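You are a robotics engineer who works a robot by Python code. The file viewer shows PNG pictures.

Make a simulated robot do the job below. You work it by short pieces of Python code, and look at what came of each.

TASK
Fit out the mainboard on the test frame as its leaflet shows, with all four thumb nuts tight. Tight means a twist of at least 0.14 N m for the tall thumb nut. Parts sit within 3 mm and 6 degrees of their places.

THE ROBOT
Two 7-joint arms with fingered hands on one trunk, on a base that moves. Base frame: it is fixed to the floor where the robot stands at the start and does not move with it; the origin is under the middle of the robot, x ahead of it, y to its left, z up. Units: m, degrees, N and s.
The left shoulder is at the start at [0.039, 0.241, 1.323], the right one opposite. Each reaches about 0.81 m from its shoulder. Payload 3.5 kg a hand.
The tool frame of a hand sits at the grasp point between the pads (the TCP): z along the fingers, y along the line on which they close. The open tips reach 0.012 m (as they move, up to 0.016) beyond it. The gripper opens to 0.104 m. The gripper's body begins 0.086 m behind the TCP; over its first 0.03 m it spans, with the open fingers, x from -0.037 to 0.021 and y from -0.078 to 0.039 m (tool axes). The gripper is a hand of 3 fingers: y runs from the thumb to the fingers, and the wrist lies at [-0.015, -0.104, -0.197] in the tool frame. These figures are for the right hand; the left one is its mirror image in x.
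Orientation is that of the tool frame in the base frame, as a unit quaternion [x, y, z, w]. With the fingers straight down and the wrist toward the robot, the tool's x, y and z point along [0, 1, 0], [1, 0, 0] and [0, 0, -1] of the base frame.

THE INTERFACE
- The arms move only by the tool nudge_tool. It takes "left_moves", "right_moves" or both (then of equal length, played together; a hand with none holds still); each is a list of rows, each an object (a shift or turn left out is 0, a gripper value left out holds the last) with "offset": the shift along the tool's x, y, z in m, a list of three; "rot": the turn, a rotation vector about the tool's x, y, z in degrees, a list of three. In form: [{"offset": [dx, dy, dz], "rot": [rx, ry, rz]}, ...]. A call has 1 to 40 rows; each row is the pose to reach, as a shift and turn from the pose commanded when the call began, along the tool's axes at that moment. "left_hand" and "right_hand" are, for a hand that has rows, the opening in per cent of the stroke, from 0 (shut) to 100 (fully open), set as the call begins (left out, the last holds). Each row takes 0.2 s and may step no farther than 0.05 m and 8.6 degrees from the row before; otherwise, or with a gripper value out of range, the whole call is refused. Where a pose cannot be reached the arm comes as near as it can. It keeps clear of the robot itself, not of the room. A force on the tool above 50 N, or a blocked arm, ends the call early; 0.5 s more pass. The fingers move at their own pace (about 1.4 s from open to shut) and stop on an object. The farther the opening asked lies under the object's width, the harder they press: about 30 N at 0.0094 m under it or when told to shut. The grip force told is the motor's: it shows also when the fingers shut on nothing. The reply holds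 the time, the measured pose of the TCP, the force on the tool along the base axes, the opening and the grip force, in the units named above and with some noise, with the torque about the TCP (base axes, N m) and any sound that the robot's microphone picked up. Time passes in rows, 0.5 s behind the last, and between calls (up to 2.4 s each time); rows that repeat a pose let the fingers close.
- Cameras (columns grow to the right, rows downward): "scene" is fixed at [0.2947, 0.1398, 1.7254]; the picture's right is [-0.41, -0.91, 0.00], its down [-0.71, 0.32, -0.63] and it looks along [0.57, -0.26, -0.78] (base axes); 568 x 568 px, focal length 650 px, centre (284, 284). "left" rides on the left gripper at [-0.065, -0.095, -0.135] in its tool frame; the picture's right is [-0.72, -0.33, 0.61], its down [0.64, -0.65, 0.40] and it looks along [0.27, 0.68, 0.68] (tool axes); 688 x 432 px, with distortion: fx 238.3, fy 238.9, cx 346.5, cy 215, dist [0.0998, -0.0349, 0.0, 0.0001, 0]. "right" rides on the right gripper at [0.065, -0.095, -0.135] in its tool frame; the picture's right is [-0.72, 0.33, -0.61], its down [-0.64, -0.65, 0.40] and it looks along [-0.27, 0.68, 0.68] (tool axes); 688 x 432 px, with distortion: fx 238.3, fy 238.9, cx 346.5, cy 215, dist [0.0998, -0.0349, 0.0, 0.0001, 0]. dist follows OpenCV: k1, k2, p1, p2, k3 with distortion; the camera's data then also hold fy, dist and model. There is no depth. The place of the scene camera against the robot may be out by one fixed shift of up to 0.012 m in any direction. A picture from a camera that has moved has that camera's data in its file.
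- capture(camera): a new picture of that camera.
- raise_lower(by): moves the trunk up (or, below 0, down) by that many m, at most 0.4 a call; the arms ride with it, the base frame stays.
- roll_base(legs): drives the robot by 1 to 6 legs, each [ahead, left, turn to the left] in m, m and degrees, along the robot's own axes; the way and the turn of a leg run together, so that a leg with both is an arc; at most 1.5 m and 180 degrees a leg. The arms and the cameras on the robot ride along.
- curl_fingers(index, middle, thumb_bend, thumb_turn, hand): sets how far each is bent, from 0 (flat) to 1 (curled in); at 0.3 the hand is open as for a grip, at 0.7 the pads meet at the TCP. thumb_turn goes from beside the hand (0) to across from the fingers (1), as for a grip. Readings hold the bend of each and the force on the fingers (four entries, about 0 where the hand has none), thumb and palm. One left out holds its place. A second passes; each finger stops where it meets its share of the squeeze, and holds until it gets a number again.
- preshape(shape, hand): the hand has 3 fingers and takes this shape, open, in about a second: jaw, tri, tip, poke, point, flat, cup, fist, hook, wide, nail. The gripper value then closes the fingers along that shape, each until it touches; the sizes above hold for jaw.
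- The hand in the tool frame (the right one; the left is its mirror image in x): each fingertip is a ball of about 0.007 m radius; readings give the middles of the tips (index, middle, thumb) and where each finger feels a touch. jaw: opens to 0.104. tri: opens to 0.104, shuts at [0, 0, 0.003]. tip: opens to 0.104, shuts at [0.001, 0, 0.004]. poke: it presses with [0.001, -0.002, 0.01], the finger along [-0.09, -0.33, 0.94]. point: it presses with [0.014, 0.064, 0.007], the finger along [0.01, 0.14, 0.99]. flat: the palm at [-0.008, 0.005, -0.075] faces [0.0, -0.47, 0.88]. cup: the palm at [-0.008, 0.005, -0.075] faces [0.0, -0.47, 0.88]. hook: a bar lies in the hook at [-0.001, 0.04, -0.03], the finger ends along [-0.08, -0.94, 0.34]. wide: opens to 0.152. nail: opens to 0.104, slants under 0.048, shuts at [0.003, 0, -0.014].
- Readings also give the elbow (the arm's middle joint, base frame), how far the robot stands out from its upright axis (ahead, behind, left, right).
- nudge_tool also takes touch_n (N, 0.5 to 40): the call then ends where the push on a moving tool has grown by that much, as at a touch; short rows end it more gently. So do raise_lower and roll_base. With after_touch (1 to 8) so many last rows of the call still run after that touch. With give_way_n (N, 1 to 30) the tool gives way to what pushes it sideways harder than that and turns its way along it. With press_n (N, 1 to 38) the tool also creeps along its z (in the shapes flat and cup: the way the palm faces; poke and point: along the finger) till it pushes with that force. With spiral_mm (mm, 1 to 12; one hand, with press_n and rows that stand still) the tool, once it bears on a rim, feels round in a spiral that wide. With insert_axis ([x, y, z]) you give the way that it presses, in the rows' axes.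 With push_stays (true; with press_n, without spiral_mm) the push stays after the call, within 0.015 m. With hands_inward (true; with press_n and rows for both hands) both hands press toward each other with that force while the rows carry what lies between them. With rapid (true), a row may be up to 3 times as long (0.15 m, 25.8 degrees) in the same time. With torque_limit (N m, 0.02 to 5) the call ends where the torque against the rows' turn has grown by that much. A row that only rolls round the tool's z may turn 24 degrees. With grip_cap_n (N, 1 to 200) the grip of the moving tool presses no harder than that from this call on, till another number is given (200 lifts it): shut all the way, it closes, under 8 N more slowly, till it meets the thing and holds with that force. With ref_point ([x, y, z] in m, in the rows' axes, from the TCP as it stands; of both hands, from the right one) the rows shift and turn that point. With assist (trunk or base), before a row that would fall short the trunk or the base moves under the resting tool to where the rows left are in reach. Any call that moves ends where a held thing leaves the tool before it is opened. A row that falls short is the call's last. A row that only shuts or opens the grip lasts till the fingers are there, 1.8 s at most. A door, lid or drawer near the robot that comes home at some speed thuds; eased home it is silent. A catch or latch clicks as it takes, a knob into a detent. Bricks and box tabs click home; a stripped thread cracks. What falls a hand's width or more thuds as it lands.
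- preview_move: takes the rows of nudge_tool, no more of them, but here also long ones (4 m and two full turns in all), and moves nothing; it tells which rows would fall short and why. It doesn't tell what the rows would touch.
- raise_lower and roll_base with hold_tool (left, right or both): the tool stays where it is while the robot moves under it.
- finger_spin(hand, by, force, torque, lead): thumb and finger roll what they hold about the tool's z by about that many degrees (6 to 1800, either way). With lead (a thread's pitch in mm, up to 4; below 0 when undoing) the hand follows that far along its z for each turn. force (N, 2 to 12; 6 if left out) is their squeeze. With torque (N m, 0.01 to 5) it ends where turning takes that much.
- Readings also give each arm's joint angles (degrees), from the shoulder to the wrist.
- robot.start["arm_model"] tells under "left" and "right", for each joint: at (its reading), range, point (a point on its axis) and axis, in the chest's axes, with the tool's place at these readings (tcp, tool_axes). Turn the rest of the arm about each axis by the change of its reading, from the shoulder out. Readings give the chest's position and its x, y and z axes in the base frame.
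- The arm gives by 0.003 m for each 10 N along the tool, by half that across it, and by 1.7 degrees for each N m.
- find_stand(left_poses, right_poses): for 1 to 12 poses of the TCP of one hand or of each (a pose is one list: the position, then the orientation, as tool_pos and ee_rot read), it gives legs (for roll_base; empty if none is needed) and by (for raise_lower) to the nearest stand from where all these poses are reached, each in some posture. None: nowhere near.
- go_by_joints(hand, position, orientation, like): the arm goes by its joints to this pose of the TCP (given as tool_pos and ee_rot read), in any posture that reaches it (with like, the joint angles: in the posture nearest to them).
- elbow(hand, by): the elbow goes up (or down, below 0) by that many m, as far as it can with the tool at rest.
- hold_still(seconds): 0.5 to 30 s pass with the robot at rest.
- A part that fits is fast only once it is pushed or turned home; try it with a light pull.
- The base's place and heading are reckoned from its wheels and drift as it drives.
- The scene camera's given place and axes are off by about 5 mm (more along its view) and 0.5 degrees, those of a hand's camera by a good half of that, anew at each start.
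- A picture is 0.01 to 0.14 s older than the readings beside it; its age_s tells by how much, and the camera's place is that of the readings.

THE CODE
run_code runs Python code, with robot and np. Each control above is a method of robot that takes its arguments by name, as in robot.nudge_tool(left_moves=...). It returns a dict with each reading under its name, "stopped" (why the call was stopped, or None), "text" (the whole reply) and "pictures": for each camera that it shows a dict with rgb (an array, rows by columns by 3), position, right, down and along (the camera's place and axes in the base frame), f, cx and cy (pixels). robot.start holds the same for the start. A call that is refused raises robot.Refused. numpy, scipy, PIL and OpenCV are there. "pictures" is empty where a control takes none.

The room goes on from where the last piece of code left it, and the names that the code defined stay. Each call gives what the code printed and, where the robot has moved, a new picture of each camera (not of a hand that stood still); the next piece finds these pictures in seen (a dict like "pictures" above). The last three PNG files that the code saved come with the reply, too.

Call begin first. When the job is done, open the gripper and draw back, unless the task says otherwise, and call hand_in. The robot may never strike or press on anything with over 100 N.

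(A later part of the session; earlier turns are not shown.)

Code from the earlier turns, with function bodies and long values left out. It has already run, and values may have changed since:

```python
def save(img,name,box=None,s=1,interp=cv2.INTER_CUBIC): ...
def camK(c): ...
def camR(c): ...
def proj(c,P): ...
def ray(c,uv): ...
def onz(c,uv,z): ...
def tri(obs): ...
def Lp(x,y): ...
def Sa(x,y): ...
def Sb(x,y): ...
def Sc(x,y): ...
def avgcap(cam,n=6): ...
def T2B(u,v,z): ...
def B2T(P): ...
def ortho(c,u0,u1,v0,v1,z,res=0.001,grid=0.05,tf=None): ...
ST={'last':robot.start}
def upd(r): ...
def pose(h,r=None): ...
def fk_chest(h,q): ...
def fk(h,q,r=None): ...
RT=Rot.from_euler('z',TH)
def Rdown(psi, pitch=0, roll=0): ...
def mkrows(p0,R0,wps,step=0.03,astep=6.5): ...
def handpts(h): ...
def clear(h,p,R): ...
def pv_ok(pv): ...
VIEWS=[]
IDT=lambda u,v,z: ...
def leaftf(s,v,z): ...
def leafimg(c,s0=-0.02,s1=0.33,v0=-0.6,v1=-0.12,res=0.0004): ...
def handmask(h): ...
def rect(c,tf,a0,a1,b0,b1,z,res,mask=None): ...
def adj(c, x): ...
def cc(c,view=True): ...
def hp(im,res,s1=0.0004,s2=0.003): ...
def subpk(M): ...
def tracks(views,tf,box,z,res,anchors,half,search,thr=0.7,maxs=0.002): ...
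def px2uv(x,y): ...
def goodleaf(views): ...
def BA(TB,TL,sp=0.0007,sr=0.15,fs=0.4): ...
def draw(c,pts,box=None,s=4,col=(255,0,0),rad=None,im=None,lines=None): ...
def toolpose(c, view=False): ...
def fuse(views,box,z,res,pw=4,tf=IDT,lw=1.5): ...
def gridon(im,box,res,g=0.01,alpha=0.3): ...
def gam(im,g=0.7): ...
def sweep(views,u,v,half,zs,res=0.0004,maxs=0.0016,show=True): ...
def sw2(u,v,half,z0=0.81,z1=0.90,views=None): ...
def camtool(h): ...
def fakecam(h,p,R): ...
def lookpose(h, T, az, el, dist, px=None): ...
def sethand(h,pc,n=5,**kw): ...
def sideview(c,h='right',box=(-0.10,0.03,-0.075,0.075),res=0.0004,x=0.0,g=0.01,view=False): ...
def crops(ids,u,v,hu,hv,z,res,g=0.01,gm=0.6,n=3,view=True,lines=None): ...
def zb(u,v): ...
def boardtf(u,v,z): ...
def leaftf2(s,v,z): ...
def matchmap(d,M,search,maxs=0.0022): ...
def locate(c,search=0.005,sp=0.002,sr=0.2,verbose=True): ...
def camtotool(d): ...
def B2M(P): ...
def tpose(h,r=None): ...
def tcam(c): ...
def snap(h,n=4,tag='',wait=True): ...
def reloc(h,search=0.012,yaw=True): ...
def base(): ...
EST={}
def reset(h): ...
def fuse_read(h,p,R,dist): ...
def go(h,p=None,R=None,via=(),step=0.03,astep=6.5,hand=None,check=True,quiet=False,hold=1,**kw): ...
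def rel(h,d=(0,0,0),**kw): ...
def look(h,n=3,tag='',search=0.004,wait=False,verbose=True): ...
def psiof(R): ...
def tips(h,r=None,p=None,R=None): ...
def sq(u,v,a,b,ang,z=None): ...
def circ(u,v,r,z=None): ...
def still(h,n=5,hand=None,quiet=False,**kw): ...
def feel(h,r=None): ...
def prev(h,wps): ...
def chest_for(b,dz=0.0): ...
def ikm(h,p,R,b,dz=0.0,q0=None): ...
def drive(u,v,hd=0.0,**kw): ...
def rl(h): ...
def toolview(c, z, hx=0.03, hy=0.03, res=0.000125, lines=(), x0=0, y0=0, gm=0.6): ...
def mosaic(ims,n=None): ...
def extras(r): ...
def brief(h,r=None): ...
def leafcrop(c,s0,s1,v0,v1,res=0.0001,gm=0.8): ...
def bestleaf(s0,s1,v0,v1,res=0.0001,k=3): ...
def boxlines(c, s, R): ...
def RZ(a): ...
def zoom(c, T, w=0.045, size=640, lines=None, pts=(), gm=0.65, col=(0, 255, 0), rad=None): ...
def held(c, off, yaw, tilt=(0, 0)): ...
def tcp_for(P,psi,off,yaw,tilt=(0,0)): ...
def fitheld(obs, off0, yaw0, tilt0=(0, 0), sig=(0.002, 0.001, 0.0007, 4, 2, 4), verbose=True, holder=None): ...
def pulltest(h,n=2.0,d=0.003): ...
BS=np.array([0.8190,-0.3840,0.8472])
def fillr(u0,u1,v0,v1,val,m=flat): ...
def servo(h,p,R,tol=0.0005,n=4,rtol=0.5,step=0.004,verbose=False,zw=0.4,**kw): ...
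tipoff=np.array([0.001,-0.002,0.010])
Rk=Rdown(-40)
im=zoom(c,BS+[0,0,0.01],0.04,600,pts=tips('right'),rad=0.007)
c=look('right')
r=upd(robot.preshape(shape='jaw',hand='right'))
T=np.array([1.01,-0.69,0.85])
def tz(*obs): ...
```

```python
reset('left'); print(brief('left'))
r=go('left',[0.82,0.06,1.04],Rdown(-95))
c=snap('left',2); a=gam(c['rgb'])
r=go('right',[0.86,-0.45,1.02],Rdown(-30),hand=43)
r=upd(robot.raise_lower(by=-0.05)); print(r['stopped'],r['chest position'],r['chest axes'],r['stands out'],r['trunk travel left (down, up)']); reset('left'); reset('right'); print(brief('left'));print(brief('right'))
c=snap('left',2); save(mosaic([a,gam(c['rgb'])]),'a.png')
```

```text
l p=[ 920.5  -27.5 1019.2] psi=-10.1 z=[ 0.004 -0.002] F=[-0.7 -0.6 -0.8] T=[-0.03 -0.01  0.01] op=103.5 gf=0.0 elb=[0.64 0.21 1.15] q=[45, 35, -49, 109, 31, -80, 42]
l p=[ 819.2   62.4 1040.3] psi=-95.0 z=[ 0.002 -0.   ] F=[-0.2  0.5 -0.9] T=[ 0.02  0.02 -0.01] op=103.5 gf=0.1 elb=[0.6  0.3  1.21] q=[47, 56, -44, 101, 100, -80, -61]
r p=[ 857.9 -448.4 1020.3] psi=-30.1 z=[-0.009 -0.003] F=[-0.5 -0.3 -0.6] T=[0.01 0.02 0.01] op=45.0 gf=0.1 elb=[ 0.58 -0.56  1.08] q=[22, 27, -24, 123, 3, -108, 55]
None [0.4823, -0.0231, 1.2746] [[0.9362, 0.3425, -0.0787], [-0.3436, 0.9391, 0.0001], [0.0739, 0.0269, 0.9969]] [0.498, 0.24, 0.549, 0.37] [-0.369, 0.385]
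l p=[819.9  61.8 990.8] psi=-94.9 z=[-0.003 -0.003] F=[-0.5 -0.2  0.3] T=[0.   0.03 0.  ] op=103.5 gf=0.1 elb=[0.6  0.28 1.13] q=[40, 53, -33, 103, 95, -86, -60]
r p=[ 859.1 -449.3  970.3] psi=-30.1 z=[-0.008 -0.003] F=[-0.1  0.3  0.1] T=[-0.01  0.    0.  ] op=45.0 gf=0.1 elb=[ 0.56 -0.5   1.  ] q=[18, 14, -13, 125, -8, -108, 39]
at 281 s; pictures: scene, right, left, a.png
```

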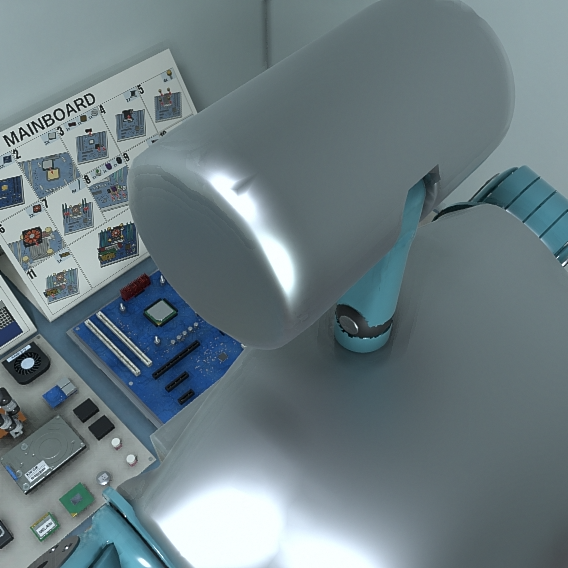

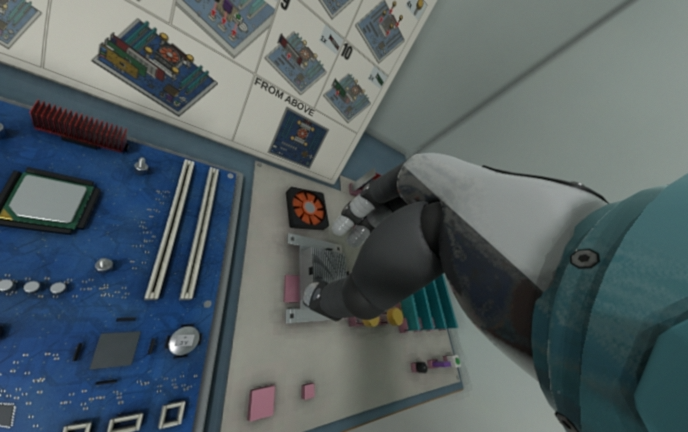

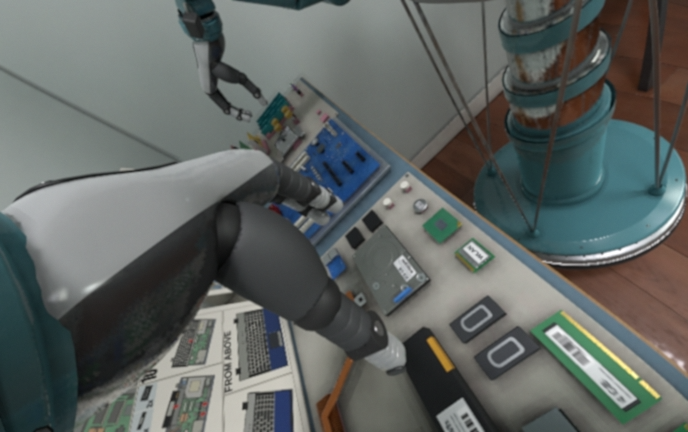

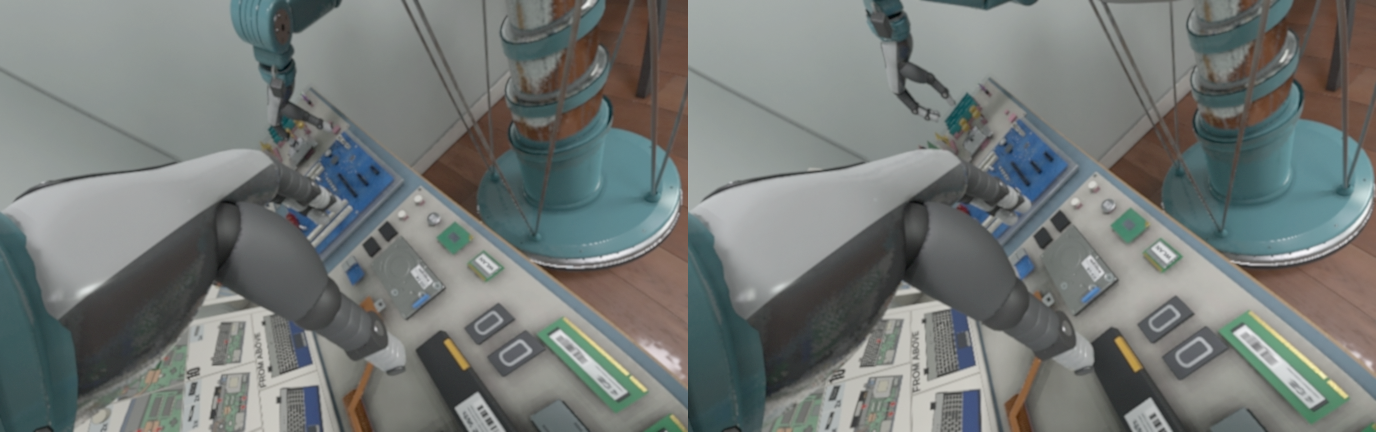

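```python
r=go('left',[0.86,0.02,1.03],Rdown(-30))
def trunk(by):
    r=upd(robot.raise_lower(by=by,hold_tool='both')); reset('left'); reset('right'); print('trunk',r['stopped'],r['chest position'],r['stands out'],r['trunk travel left (down, up)']); return r
r=go('right',[0.90,-0.48,0.96],Rdown(-30))
trunk(-0.07)
drive(0.44,-0.19); c=rl('right'); print(base())
CH=np.array([0.9967,-0.7513,0.834])
prev('right',[([0.98,-0.66,0.94],Rdown(-70)),([0.9967,-0.7513,0.93],Rdown(-86.5)),([0.9967,-0.7513,0.832],Rdown(-86.5))])
r=go('right',[0.98,-0.62,0.94],Rdown(-50)); c=look('right')
r=go('right',[0.9967,-0.7513,0.92],Rdown(-86.5),step=0.02); c=look('right'); print(r['stands out'])
save(mosaic([zoom(c,CH+[0,0,0.03],0.09,700,boxlines(CH,(0.036,0.036,0.012),RZ(3.5)),pts=tips('right'),rad=0.007),crops([c],CH[0],CH[1],0.035,0.035,CH[2],0.0001,n=1,lines=[sq(CH[0],CH[1],0.036,0.036,3.5)])]),'a.png')
```

```text
l p=[ 860.5   18.8 1029.4] psi=-30.1 z=[-0.003  0.001] F=[-0.2 -0.5  0. ] T=[0.02 0.02 0.02] op=103.5 gf=0.0 elb=[0.6  0.28 1.12] q=[40, 50, -33, 125, 53, -80, 21]
r p=[ 900.3 -477.4  960.3] psi=-30.1 z=[0.003 0.003] F=[-0.6  0.4 -0.2] T=[0.   0.01 0.  ] op=45.0 gf=0.2 elb=[ 0.58 -0.51  1.  ] q=[21, 16, -9, 116, -4, -101, 37]
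trunk None [0.4994, -0.0161, 1.2054] [0.538, 0.24, 0.536, 0.35] [-0.299, 0.455]
base [ 0.438 -0.193  0.211] None [0.538, 0.24, 0.537, 0.35] {}
locate 116 r [13, 48] inl 58 med 0.09 dTCP mm [ 1.54 -1.13  0.07] drot [ 0.06 -0.03  0.11]
[ 0.4387 -0.1947  0.3241]
every row is in reach
r p=[ 978.5 -619.9  941. ] psi=-50.2 z=[-0.004  0.001] F=[ 0.7 -0.7  0.4] T=[0.01 0.02 0.01] op=45.0 gf=0.1 elb=[ 0.68 -0.52  0.97] q=[38, 17, 7, 100, -11, -103, 32]
locate 117 r [0, 10] inl 9 med 0.13 dTCP mm [-2.4   1.79 -0.81] drot [ 0.05  0.05 -0.04]
  vis p [ 978.53 -619.52  940.46] est err [ 0.82 -0.44 -0.05] psi -50.26 [-0.0018 -0.0006]
r p=[ 997.5 -753.   918.9] psi=-86.2 z=[-0.001  0.006] F=[0.1 0.1 0.1] T=[ 0.01  0.02 -0.02] op=45.0 gf=0.1 elb=[ 0.73 -0.55  1.04] q=[53, 21, 12, 63, -26, -95, 56]
locate: too few [0, 0]
[0.63, 0.24, 0.537, 0.627]
at 293 s; pictures: scene, right, left, a.png
```

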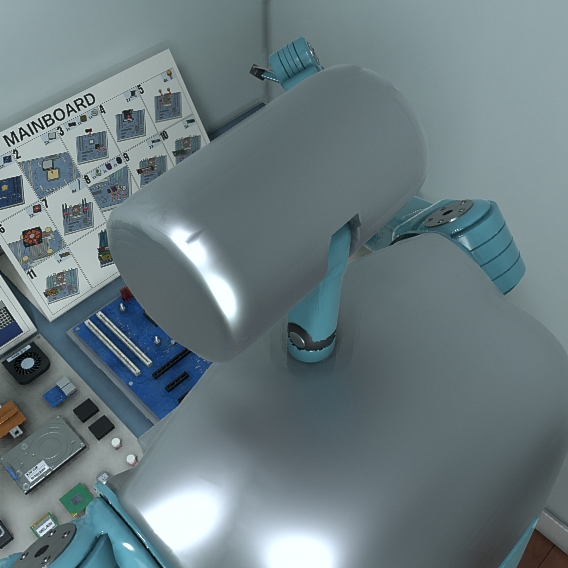

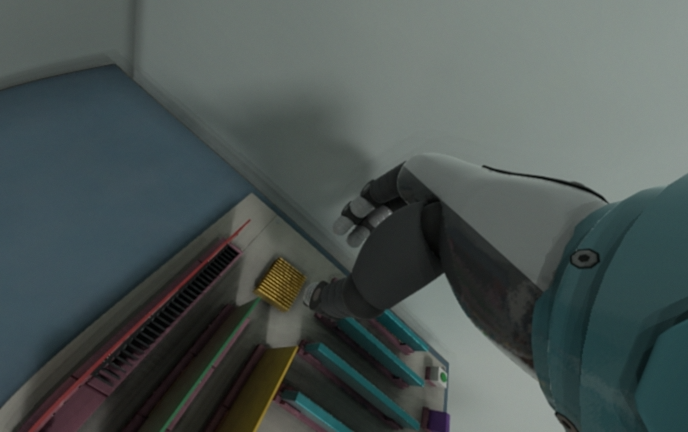

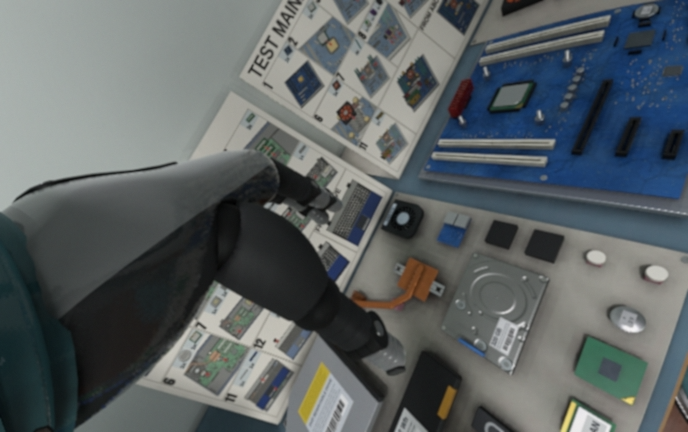

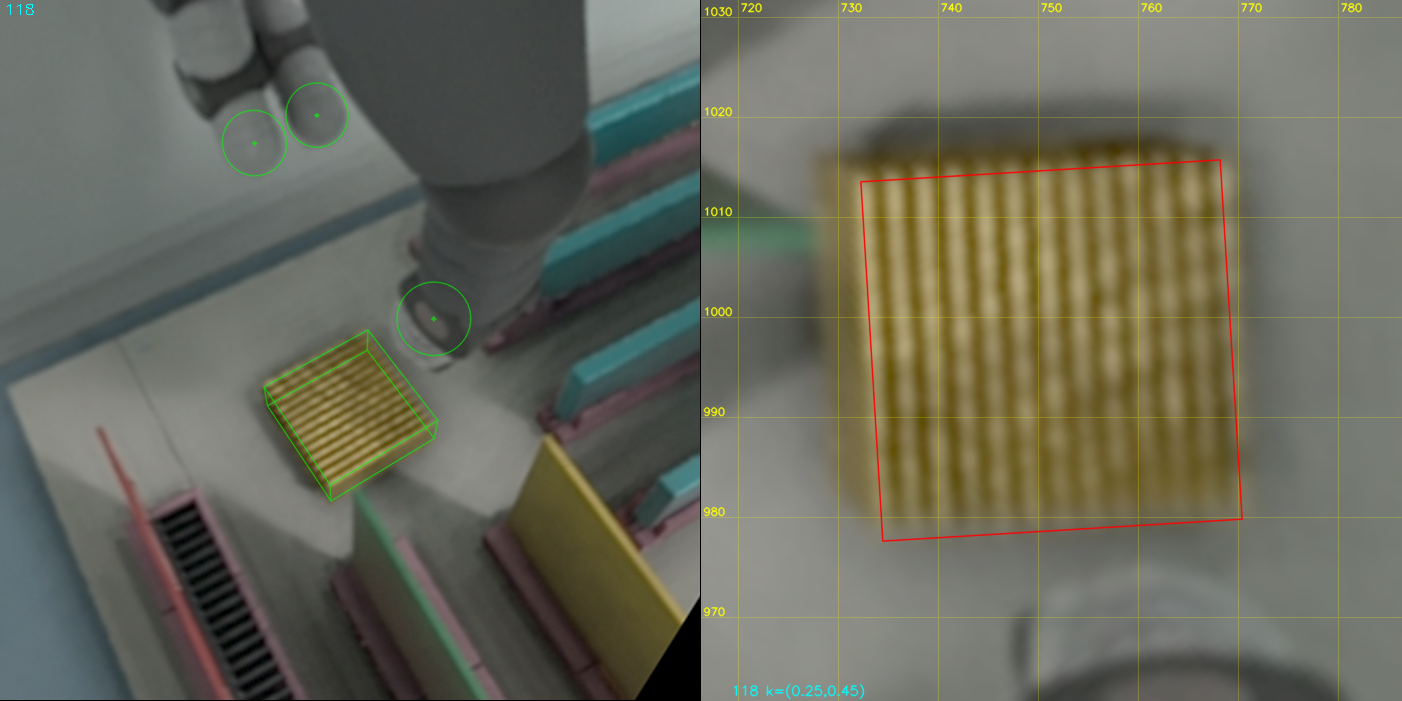

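```python
CH=np.array([0.9975,-0.7511,0.834]); Rc=Rdown(-86.8)
r=go('right',[0.998,-0.7511,0.86],Rc,step=0.005,touch_n=3.5,hold=0); c1=look('right',verbose=False)
if not r['stopped']:
    r=go('right',[0.998,-0.7511,0.842],Rc,step=0.004,touch_n=3.5,hold=0); c=look('right',verbose=False)
save(mosaic([zoom(k,CH+[0,0,0.015],0.06,700,boxlines(CH,(0.036,0.036,0.012),RZ(3.2))) for k in (c1,c)]),'a.png')
```

```text
r p=[ 998.3 -751.9  860.1] psi=-86.7 z=[-0.002  0.002] F=[ 0.7 -0.6 -0.1] T=[ 0.01 -0.01 -0.03] op=45.0 gf=0.0 elb=[ 0.72 -0.54  1.02] q=[51, 20, 12, 56, -27, -86, 61]
r p=[ 999.3 -752.2  842.6] psi=-86.5 z=[-0.002  0.   ] F=[-0.4 -0.8 -0.2] T=[ 0.01 -0.01  0.01] op=45.0 gf=0.1 elb=[ 0.73 -0.54  1.01] q=[50, 20, 12, 54, -27, -84, 63]
at 297 s; pictures: scene, right, a.png
```

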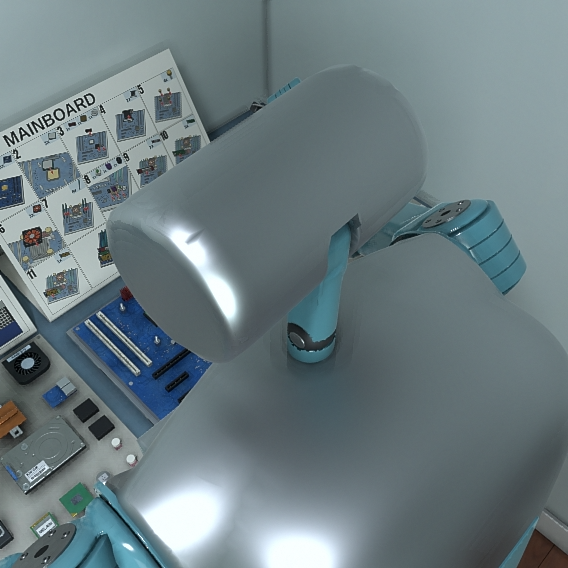

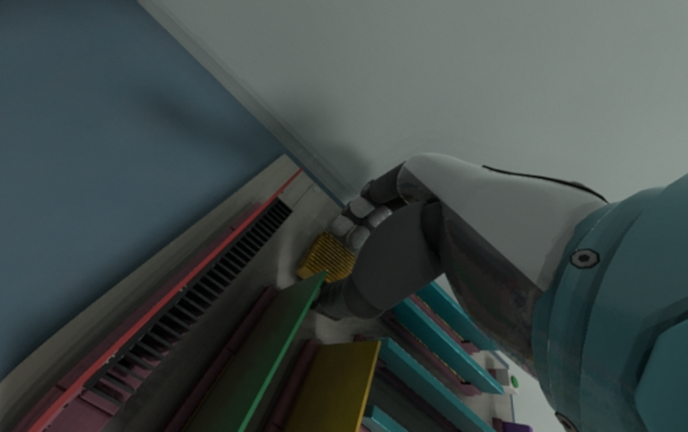

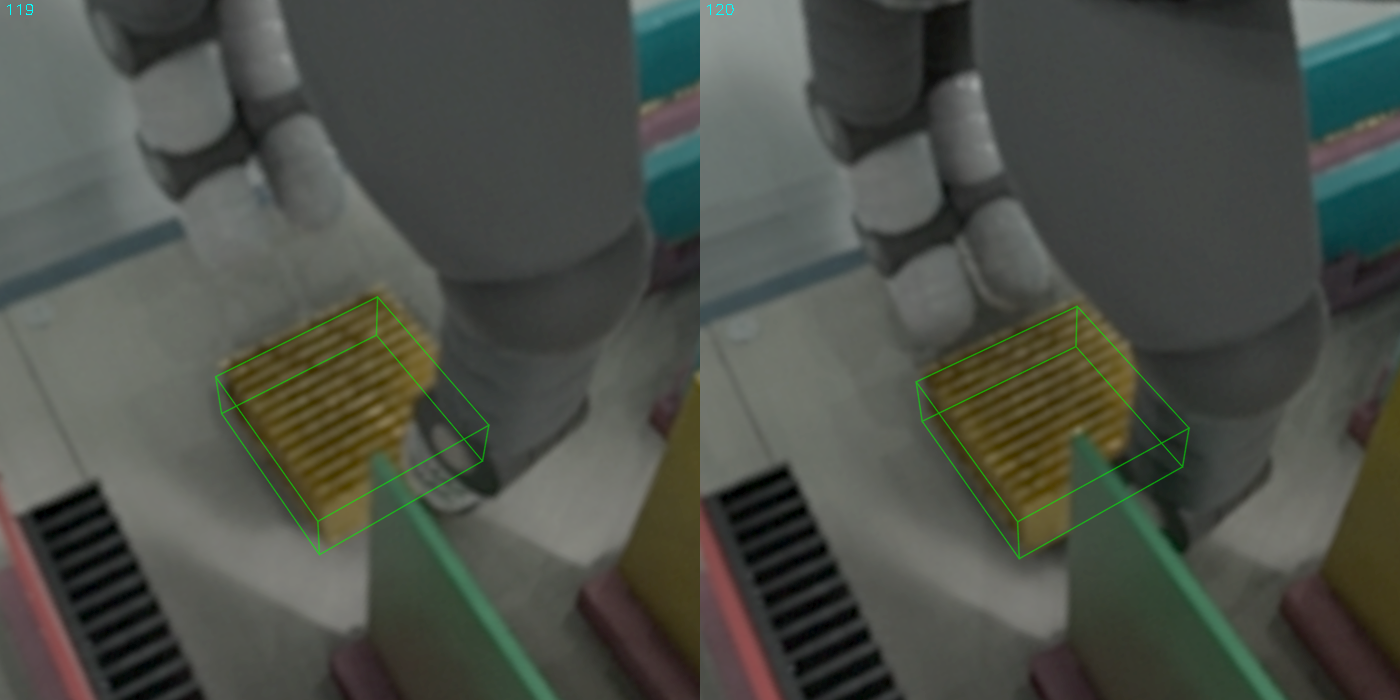

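```python
r=go('right',[0.9973,-0.7518,0.829],Rc,step=0.001,touch_n=3.5,hold=0); c1=look('right',verbose=False); feel('right')
r=rel('right',(0,0,0.002),step=0.001); c2=look('right',verbose=False)
r=still('right',7,hand=0,grip_cap_n=10); cg=look('right',verbose=False)
save(mosaic([toolview(k,0.001,0.03,0.03,0.000125,lines=[sq(0,0,0.036,0.036,0)]) for k in (c1,c2,cg)]),'a.png')
```

```text
r p=[ 998.7 -751.1  835.6] psi=-86.5 z=[-0.002  0.   ] F=[-0.8  0.8 -0.1] T=[-0.01  0.01  0.  ] op=45.6 gf=0.0 elb=[ 0.72 -0.54  1.02] q=[50, 20, 12, 53, -27, -83, 64] STOP stopped in row 11 (right hand): touch {'right_touch': [[0.0105, 0.0312, 0.0122], None, None]}
  tips [[5.2, 29.2, 3.9], [-11.1, 29.5, 4.5], [0.0, -31.0, 3.2]] ff [0.5, 0.0, 0.0, 0.1, 0.2, 0.0]
r p=[ 997.4 -751.2  836.9] psi=-86.5 z=[-0.002  0.   ] F=[0.3 0.1 0.2] T=[-0.   -0.01  0.  ] op=45.6 gf=0.0 elb=[ 0.72 -0.54  1.02] q=[50, 20, 12, 53, -27, -83, 63]
r p=[ 997.4 -751.2  837. ] psi=-86.5 z=[-0.002  0.   ] F=[ 0.1 -0.7 -1.1] T=[ 0.01 -0.03 -0.02] op=32.3 gf=10.2 elb=[ 0.72 -0.54  1.02] q=[50, 20, 12, 53, -27, -83, 63] {'right_touch': [[0.005, 0.0181, 0.0039], [-0.0105, 0.0181, 0.0036], [-0.0006, -0.018, 0.0034]]} meanF=[-0.   0.1 -0. ]
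  tips [[5.8, 22.9, 3.5], [-11.0, 22.6, 4.5], [-0.5, -23.5, 3.0]] ff [5.4, 3.2, 0.0, 0.0, 8.6, 0.0]
at 303 s; pictures: scene, right, a.png
```

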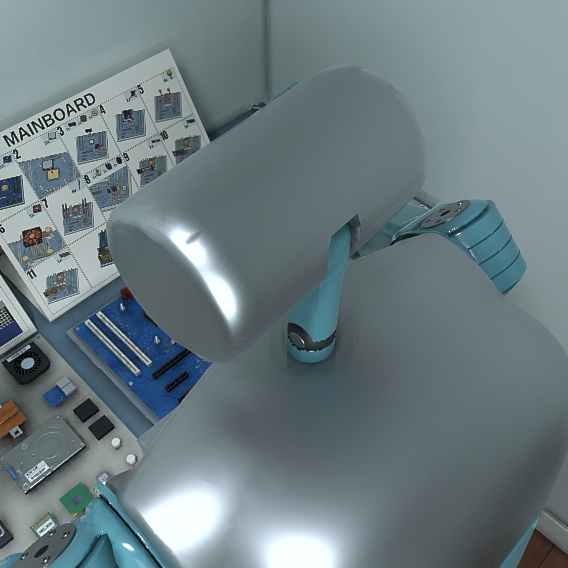

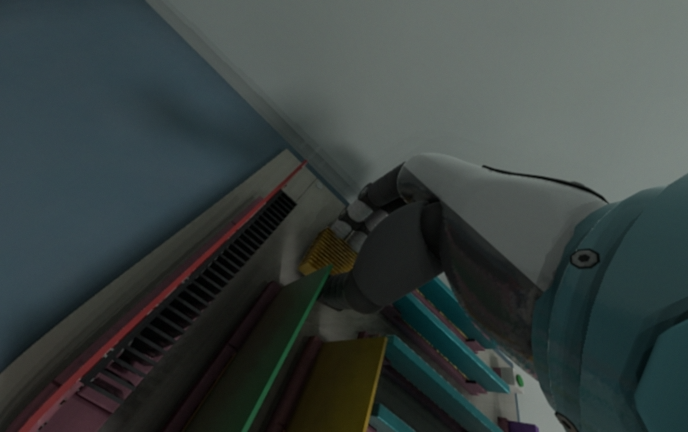

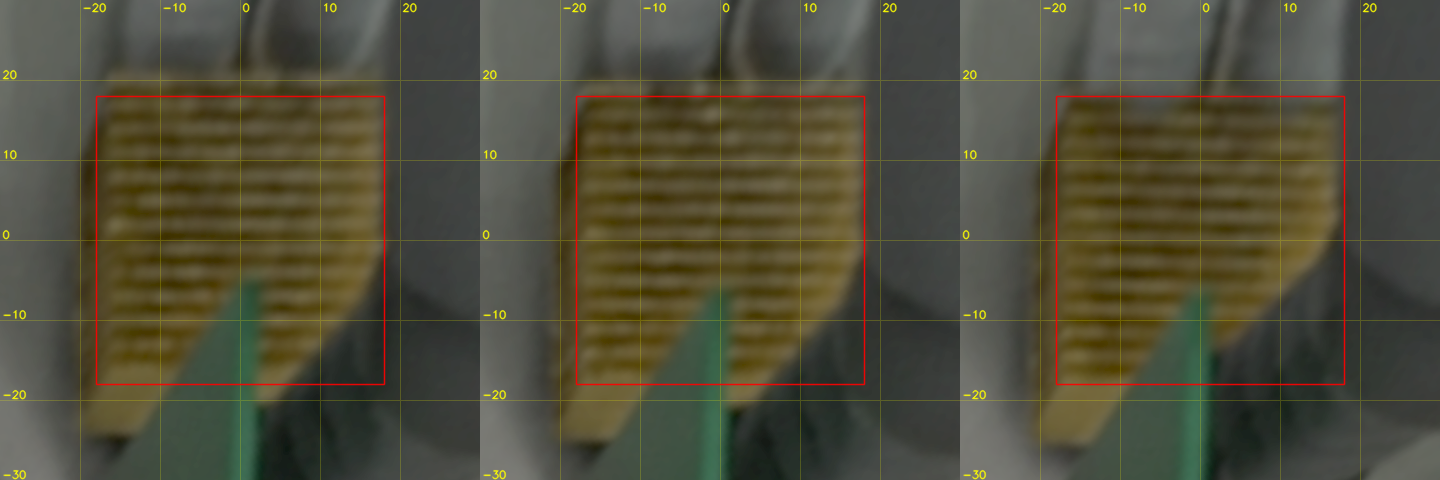

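```python
r=go('right',[0.9974,-0.7512,0.925],Rc,step=0.006,touch_n=4,hold=0); feel('right')
assert not r['stopped']
r=go('right',[0.90,-0.55,0.925],Rdown(-80),step=0.02)
trunk(0.12)
drive(0.40,-0.07)
CS=np.array([0.8171,-0.3438,0.856])
print(ikm('right',CS,Rdown(-90),base()))
r=go('right',CS+[0,0,0.04],Rdown(-89.7),step=0.015); c=rl('right'); feel('right')
off=np.array([-0.0005,0.0003,0.001]); yaw=90
P,Rp=held(c,off,yaw)
save(mosaic([zoom(c,P-[0,0,0.005],0.04,700,boxlines(P,(0.036,0.036,0.012),Rp)),zoom(c,P-[0,0,0.005],0.04,700)]),'a.png')
```

```text
r p=[ 997.9 -750.6  924.2] psi=-87.0 z=[ 0.006 -0.003] F=[ 1.3 -0.6 -0.1] T=[ 0.01 -0.01  0.02] op=32.4 gf=10.5 elb=[ 0.73 -0.55  1.03] q=[54, 21, 12, 64, -28, -95, 56] {'right_touch': [[0.0065, 0.019, 0.0041], [-0.0113, 0.0181, 0.0038], [0.0001, -0.0182, 0.0033]]}
  tips [[5.8, 22.9, 3.5], [-11.0, 22.6, 4.5], [-0.5, -22.9, 2.8]] ff [5.4, 3.3, 0.0, 0.1, 8.8, 0.1]
r p=[ 900.9 -548.5  925. ] psi=-80.3 z=[-0.001 -0.006] F=[ 0.7 -0.5  0.2] T=[-0.01  0.04 -0.01] op=32.4 gf=10.5 elb=[ 0.66 -0.41  0.94] q=[31, -4, 6, 112, -48, -115, 46] {'right_touch': [[0.0056, 0.018, 0.0039], [-0.0113, 0.0172, 0.0043], [0.0003, -0.0173, 0.0024]]}
trunk None [0.4976, -0.0199, 1.3253] [0.522, 0.24, 0.532, 0.42] [-0.419, 0.335]
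base [ 0.405 -0.066  0.024] None [0.521, 0.24, 0.532, 0.42] {'right_touch': [[0.0058, 0.0178, 0.0041], [-0.0101, 0.0172, 0.0033], [-0.0002, -0.0177, 0.0033]]}
{'err': 0.0, 'marg': 13, 'q': [13, -6, -6, 89, -42, -102, 89], 'elb': [0.52, -0.27, 1.03]}
r p=[ 815.7 -341.9  896.7] psi=-89.8 z=[ 0.002 -0.002] F=[-0.1  0.3 -0.1] T=[ 0.01 -0.   -0.01] op=31.9 gf=10.4 elb=[ 0.53 -0.29  1.04] q=[15, -1, -11, 96, -37, -111, 88] {'right_touch': [[0.0064, 0.0176, 0.0048], [-0.0096, 0.0165, 0.0035], [-0.0001, -0.0184, 0.003]]}
locate 124 r [29, 0] inl 29 med 0.12 dTCP mm [ 0.52 -0.2  -0.17] drot [-0.08 -0.01  0.14]
  tips [[5.8, 22.9, 3.5], [-11.6, 22.5, 4.6], [0.3, -24.2, 2.5]] ff [4.9, 3.5, 0.0, 0.0, 8.5, 0.0]
at 317 s; pictures: scene, right, left, a.png
```

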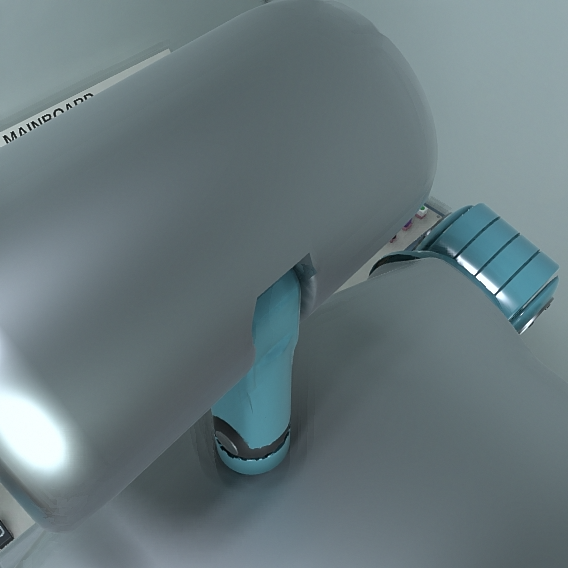

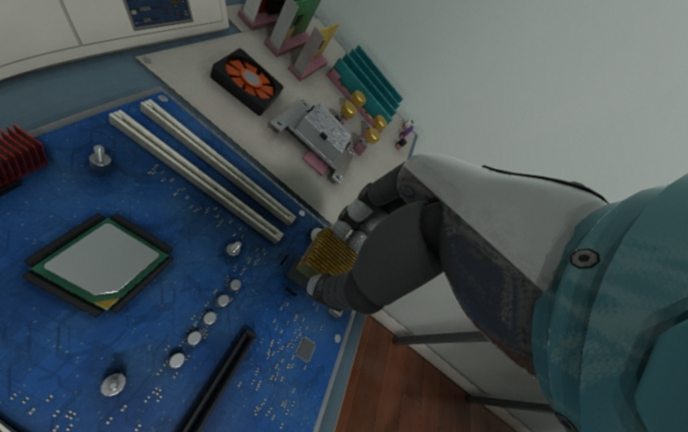

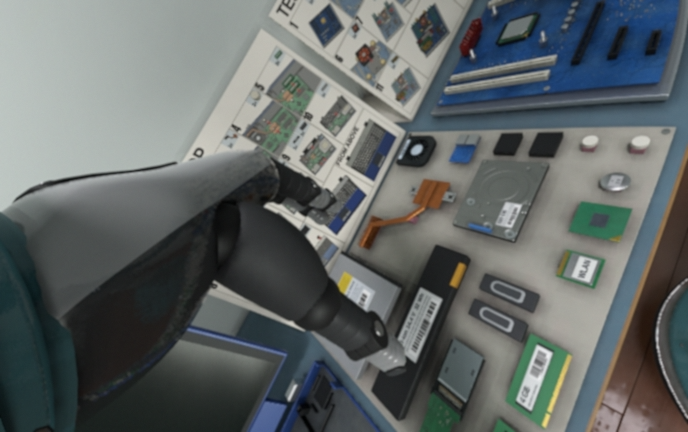

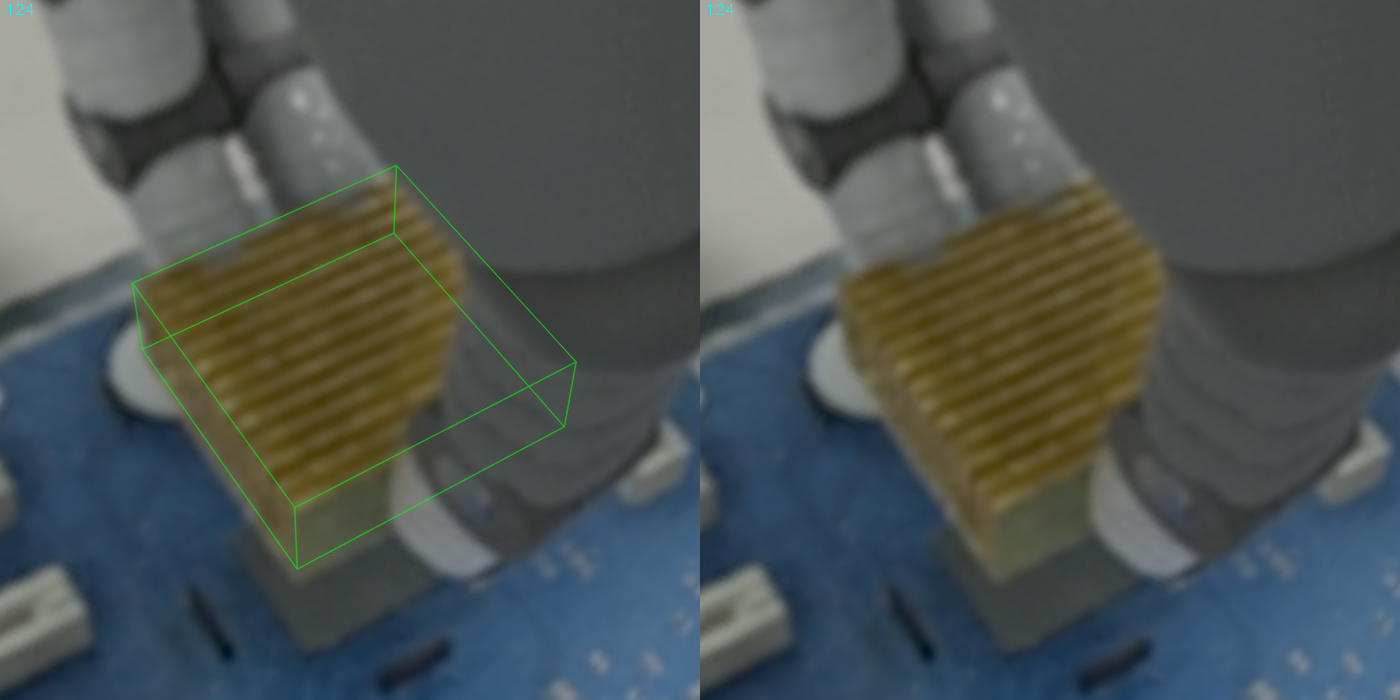

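```python
a,b,h=0.018,0.018,0.014
obs=[(c,(a,b,0),(297,508)),(c,(a,b,-h),(301,583)),(c,(a,-b,0),(139,284)),(c,(-a,-b,0),(390,172)),(c,((a,b,-h),(a,-b,-h)),(185,425)),(c,((a,b,-h),(-a,b,-h)),(385,537))]
off,yaw,tilt=fitheld(obs,np.array([0,0,0.0005]),90,sig=(0.002,0.001,0.0007,4,3,2))
CS=np.array([0.8171,-0.3438,0.858])
p,R=tcp_for(CS+[0,0,0.006],0.27,off,yaw,tilt); c=servo('right',p,R,tol=0.0006)
p,R=tcp_for(CS+[0,0,-0.005],0.27,off,yaw,tilt)
r=go('right',p,R,step=0.001,touch_n=5,hold=0); c=look('right'); feel('right')
P,Rp=held(c,off,yaw,tilt); print('part',P*1e3)
save(mosaic([zoom(c,CS-[0,0,0.007],0.04,700,boxlines(CS,(0.036,0.036,0.014),RZ(0.27)))]),'a.png')
```

```text
off mm [-0.47 -0.2   1.06] yaw 90.76 tilt [1.6  0.61] res [ 1.1 -0.  -0.5 -0.4 -2.6  0.9  2.  -0.2 -0.2  0.3]
servo 4 p [ 818.41 -344.02  864.93] err [ 0.82 -0.04 -0.12] rot [ 0.07 -0.06 -0.12] F [ 0.6 -0.7 -0.3]
r p=[ 818.  -344.5  857.3] psi=-90.0 z=[-0.027 -0.005] F=[ 1.3 -0.5  0.3] T=[ 0.04  0.01 -0.01] op=33.2 gf=9.9 elb=[ 0.53 -0.29  1.03] q=[15, -1, -10, 87, -37, -105, 91] STOP stopped in row 11 (right hand): touch {'right_touch': [[0.0062, 0.018, 0.0029], [-0.0112, 0.0181, 0.002], [0.0004, -0.0178, 0.0029]], 'heard': 'snap'}
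locate 129 r [21, 0] inl 21 med 0.13 dTCP mm [-0.07  0.51 -0.19] drot [-0.03 -0.08 -0.04]
  vis p [ 817.41 -344.97  856.83] est err [0.63 0.44 0.45] psi -90.15 [-0.0261 -0.0079]
  tips [[5.8, 22.9, 3.5], [-10.2, 22.9, 3.3], [-0.1, -23.0, 3.0]] ff [5.7, 4.4, 0.1, 0.0, 9.1, 0.0]
part [ 816.9144 -344.7836  855.7778]
at 324 s; pictures: scene, right, a.png
```

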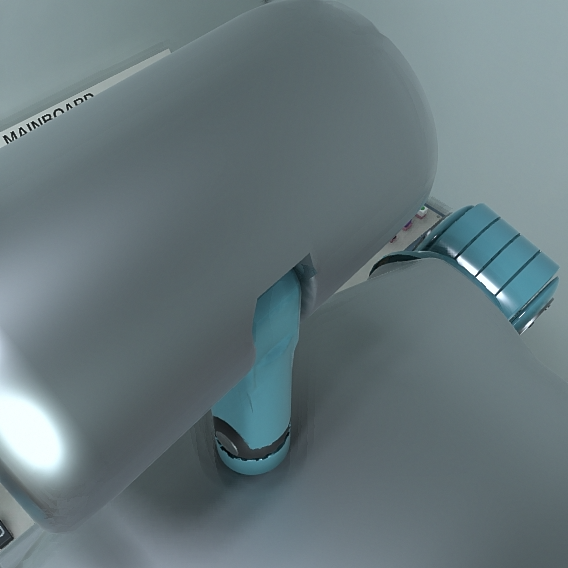

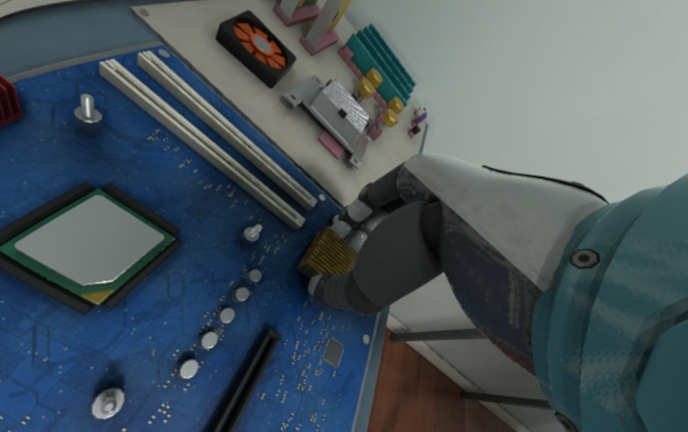

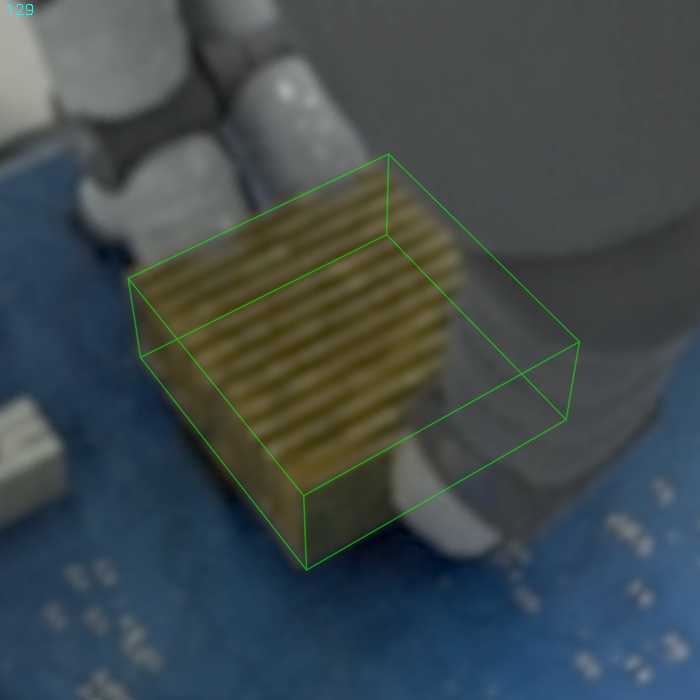

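```python
def pulltest(h,d=0.0025,n=6):
    z0=EST[h][0][2]
    r=rel(h,(0,0,d),step=0.0007,touch_n=n,hold=0,quiet=True); r2=still(h,4,quiet=True); c=look(h,verbose=False)
    print('  pull: rose %.2f mm'%((EST[h][0][2]-z0)*1e3),'meanF',np.round(RT.inv().apply(r2[h+'_mean force']),1),r.get('heard'),r2.get('heard')); return c
c=pulltest('right')
r=still('right',4,hand=39)
r=rel('right',(0,0,0.05),step=0.01)
r=go('right',[0.84,-0.42,0.92],Rdown(-20),hand=70); c=look('right')
save(crops([c],0.818,-0.36,0.035,0.05,0.856,0.000125,n=1,lines=[sq(CS[0],CS[1],0.036,0.036,0.27),circ(BS[0],BS[1],0.01,0.847)]),'a.png')
save(mosaic([zoom(VIEWS[i],[0.868,-0.493,0.835],0.07,700) for i in (109,29,12,57)],2),'b.png')
save(crops([10,13,72,124,129,113],0.9197,-0.2796,0.06,0.056,0.857,0.00024,n=3),'c.png')
```

```text
pull: rose 0.52 mm meanF [ 2.4 -2.8 -4.5] None None
r p=[ 817.9 -344.4  857.4] psi=-90.0 z=[-0.03  -0.007] F=[-0.3  0.4 -0.7] T=[ 0.04 -0.03  0.01] op=40.0 gf=0.0 elb=[ 0.54 -0.3   1.04] q=[15, 0, -13, 87, -34, -107, 94] meanF=[ 0.  -0.2  0.2]
  tips [[5.3, 26.8, 4.1], [-10.9, 27.2, 3.4], [0.0, -28.3, 3.0]] ff [0.0, 0.0, 0.1, 0.0, 0.0, 0.0]
r p=[ 818.2 -345.5  910.8] psi=-90.1 z=[-0.03  -0.007] F=[-0.1 -0.5  0.5] T=[-0.01 -0.01  0.01] op=40.0 gf=0.0 elb=[ 0.55 -0.3   1.04] q=[17, 0, -12, 96, -37, -115, 86]
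r p=[ 840.9 -421.   922.5] psi=-20.0 z=[-0.001 -0.003] F=[ 0.8 -1.1  0.6] T=[-0.02 -0.   -0.02] op=73.1 gf=0.0 elb=[ 0.47 -0.46  1.06] q=[2, 31, -5, 112, 11, -75, 36]
locate 131 r [53, 47] inl 99 med 0.10 dTCP mm [-0.25  1.25 -0.01] drot [ 0.03 -0.04 -0.  ]
  vis p [ 841.31 -420.07  922.17] est err [-0.79 -0.5  -0.8 ] psi -20.01 [ 0.0033 -0.0002]
at 332 s; pictures: scene, right, a.png, b.png, c.png
```

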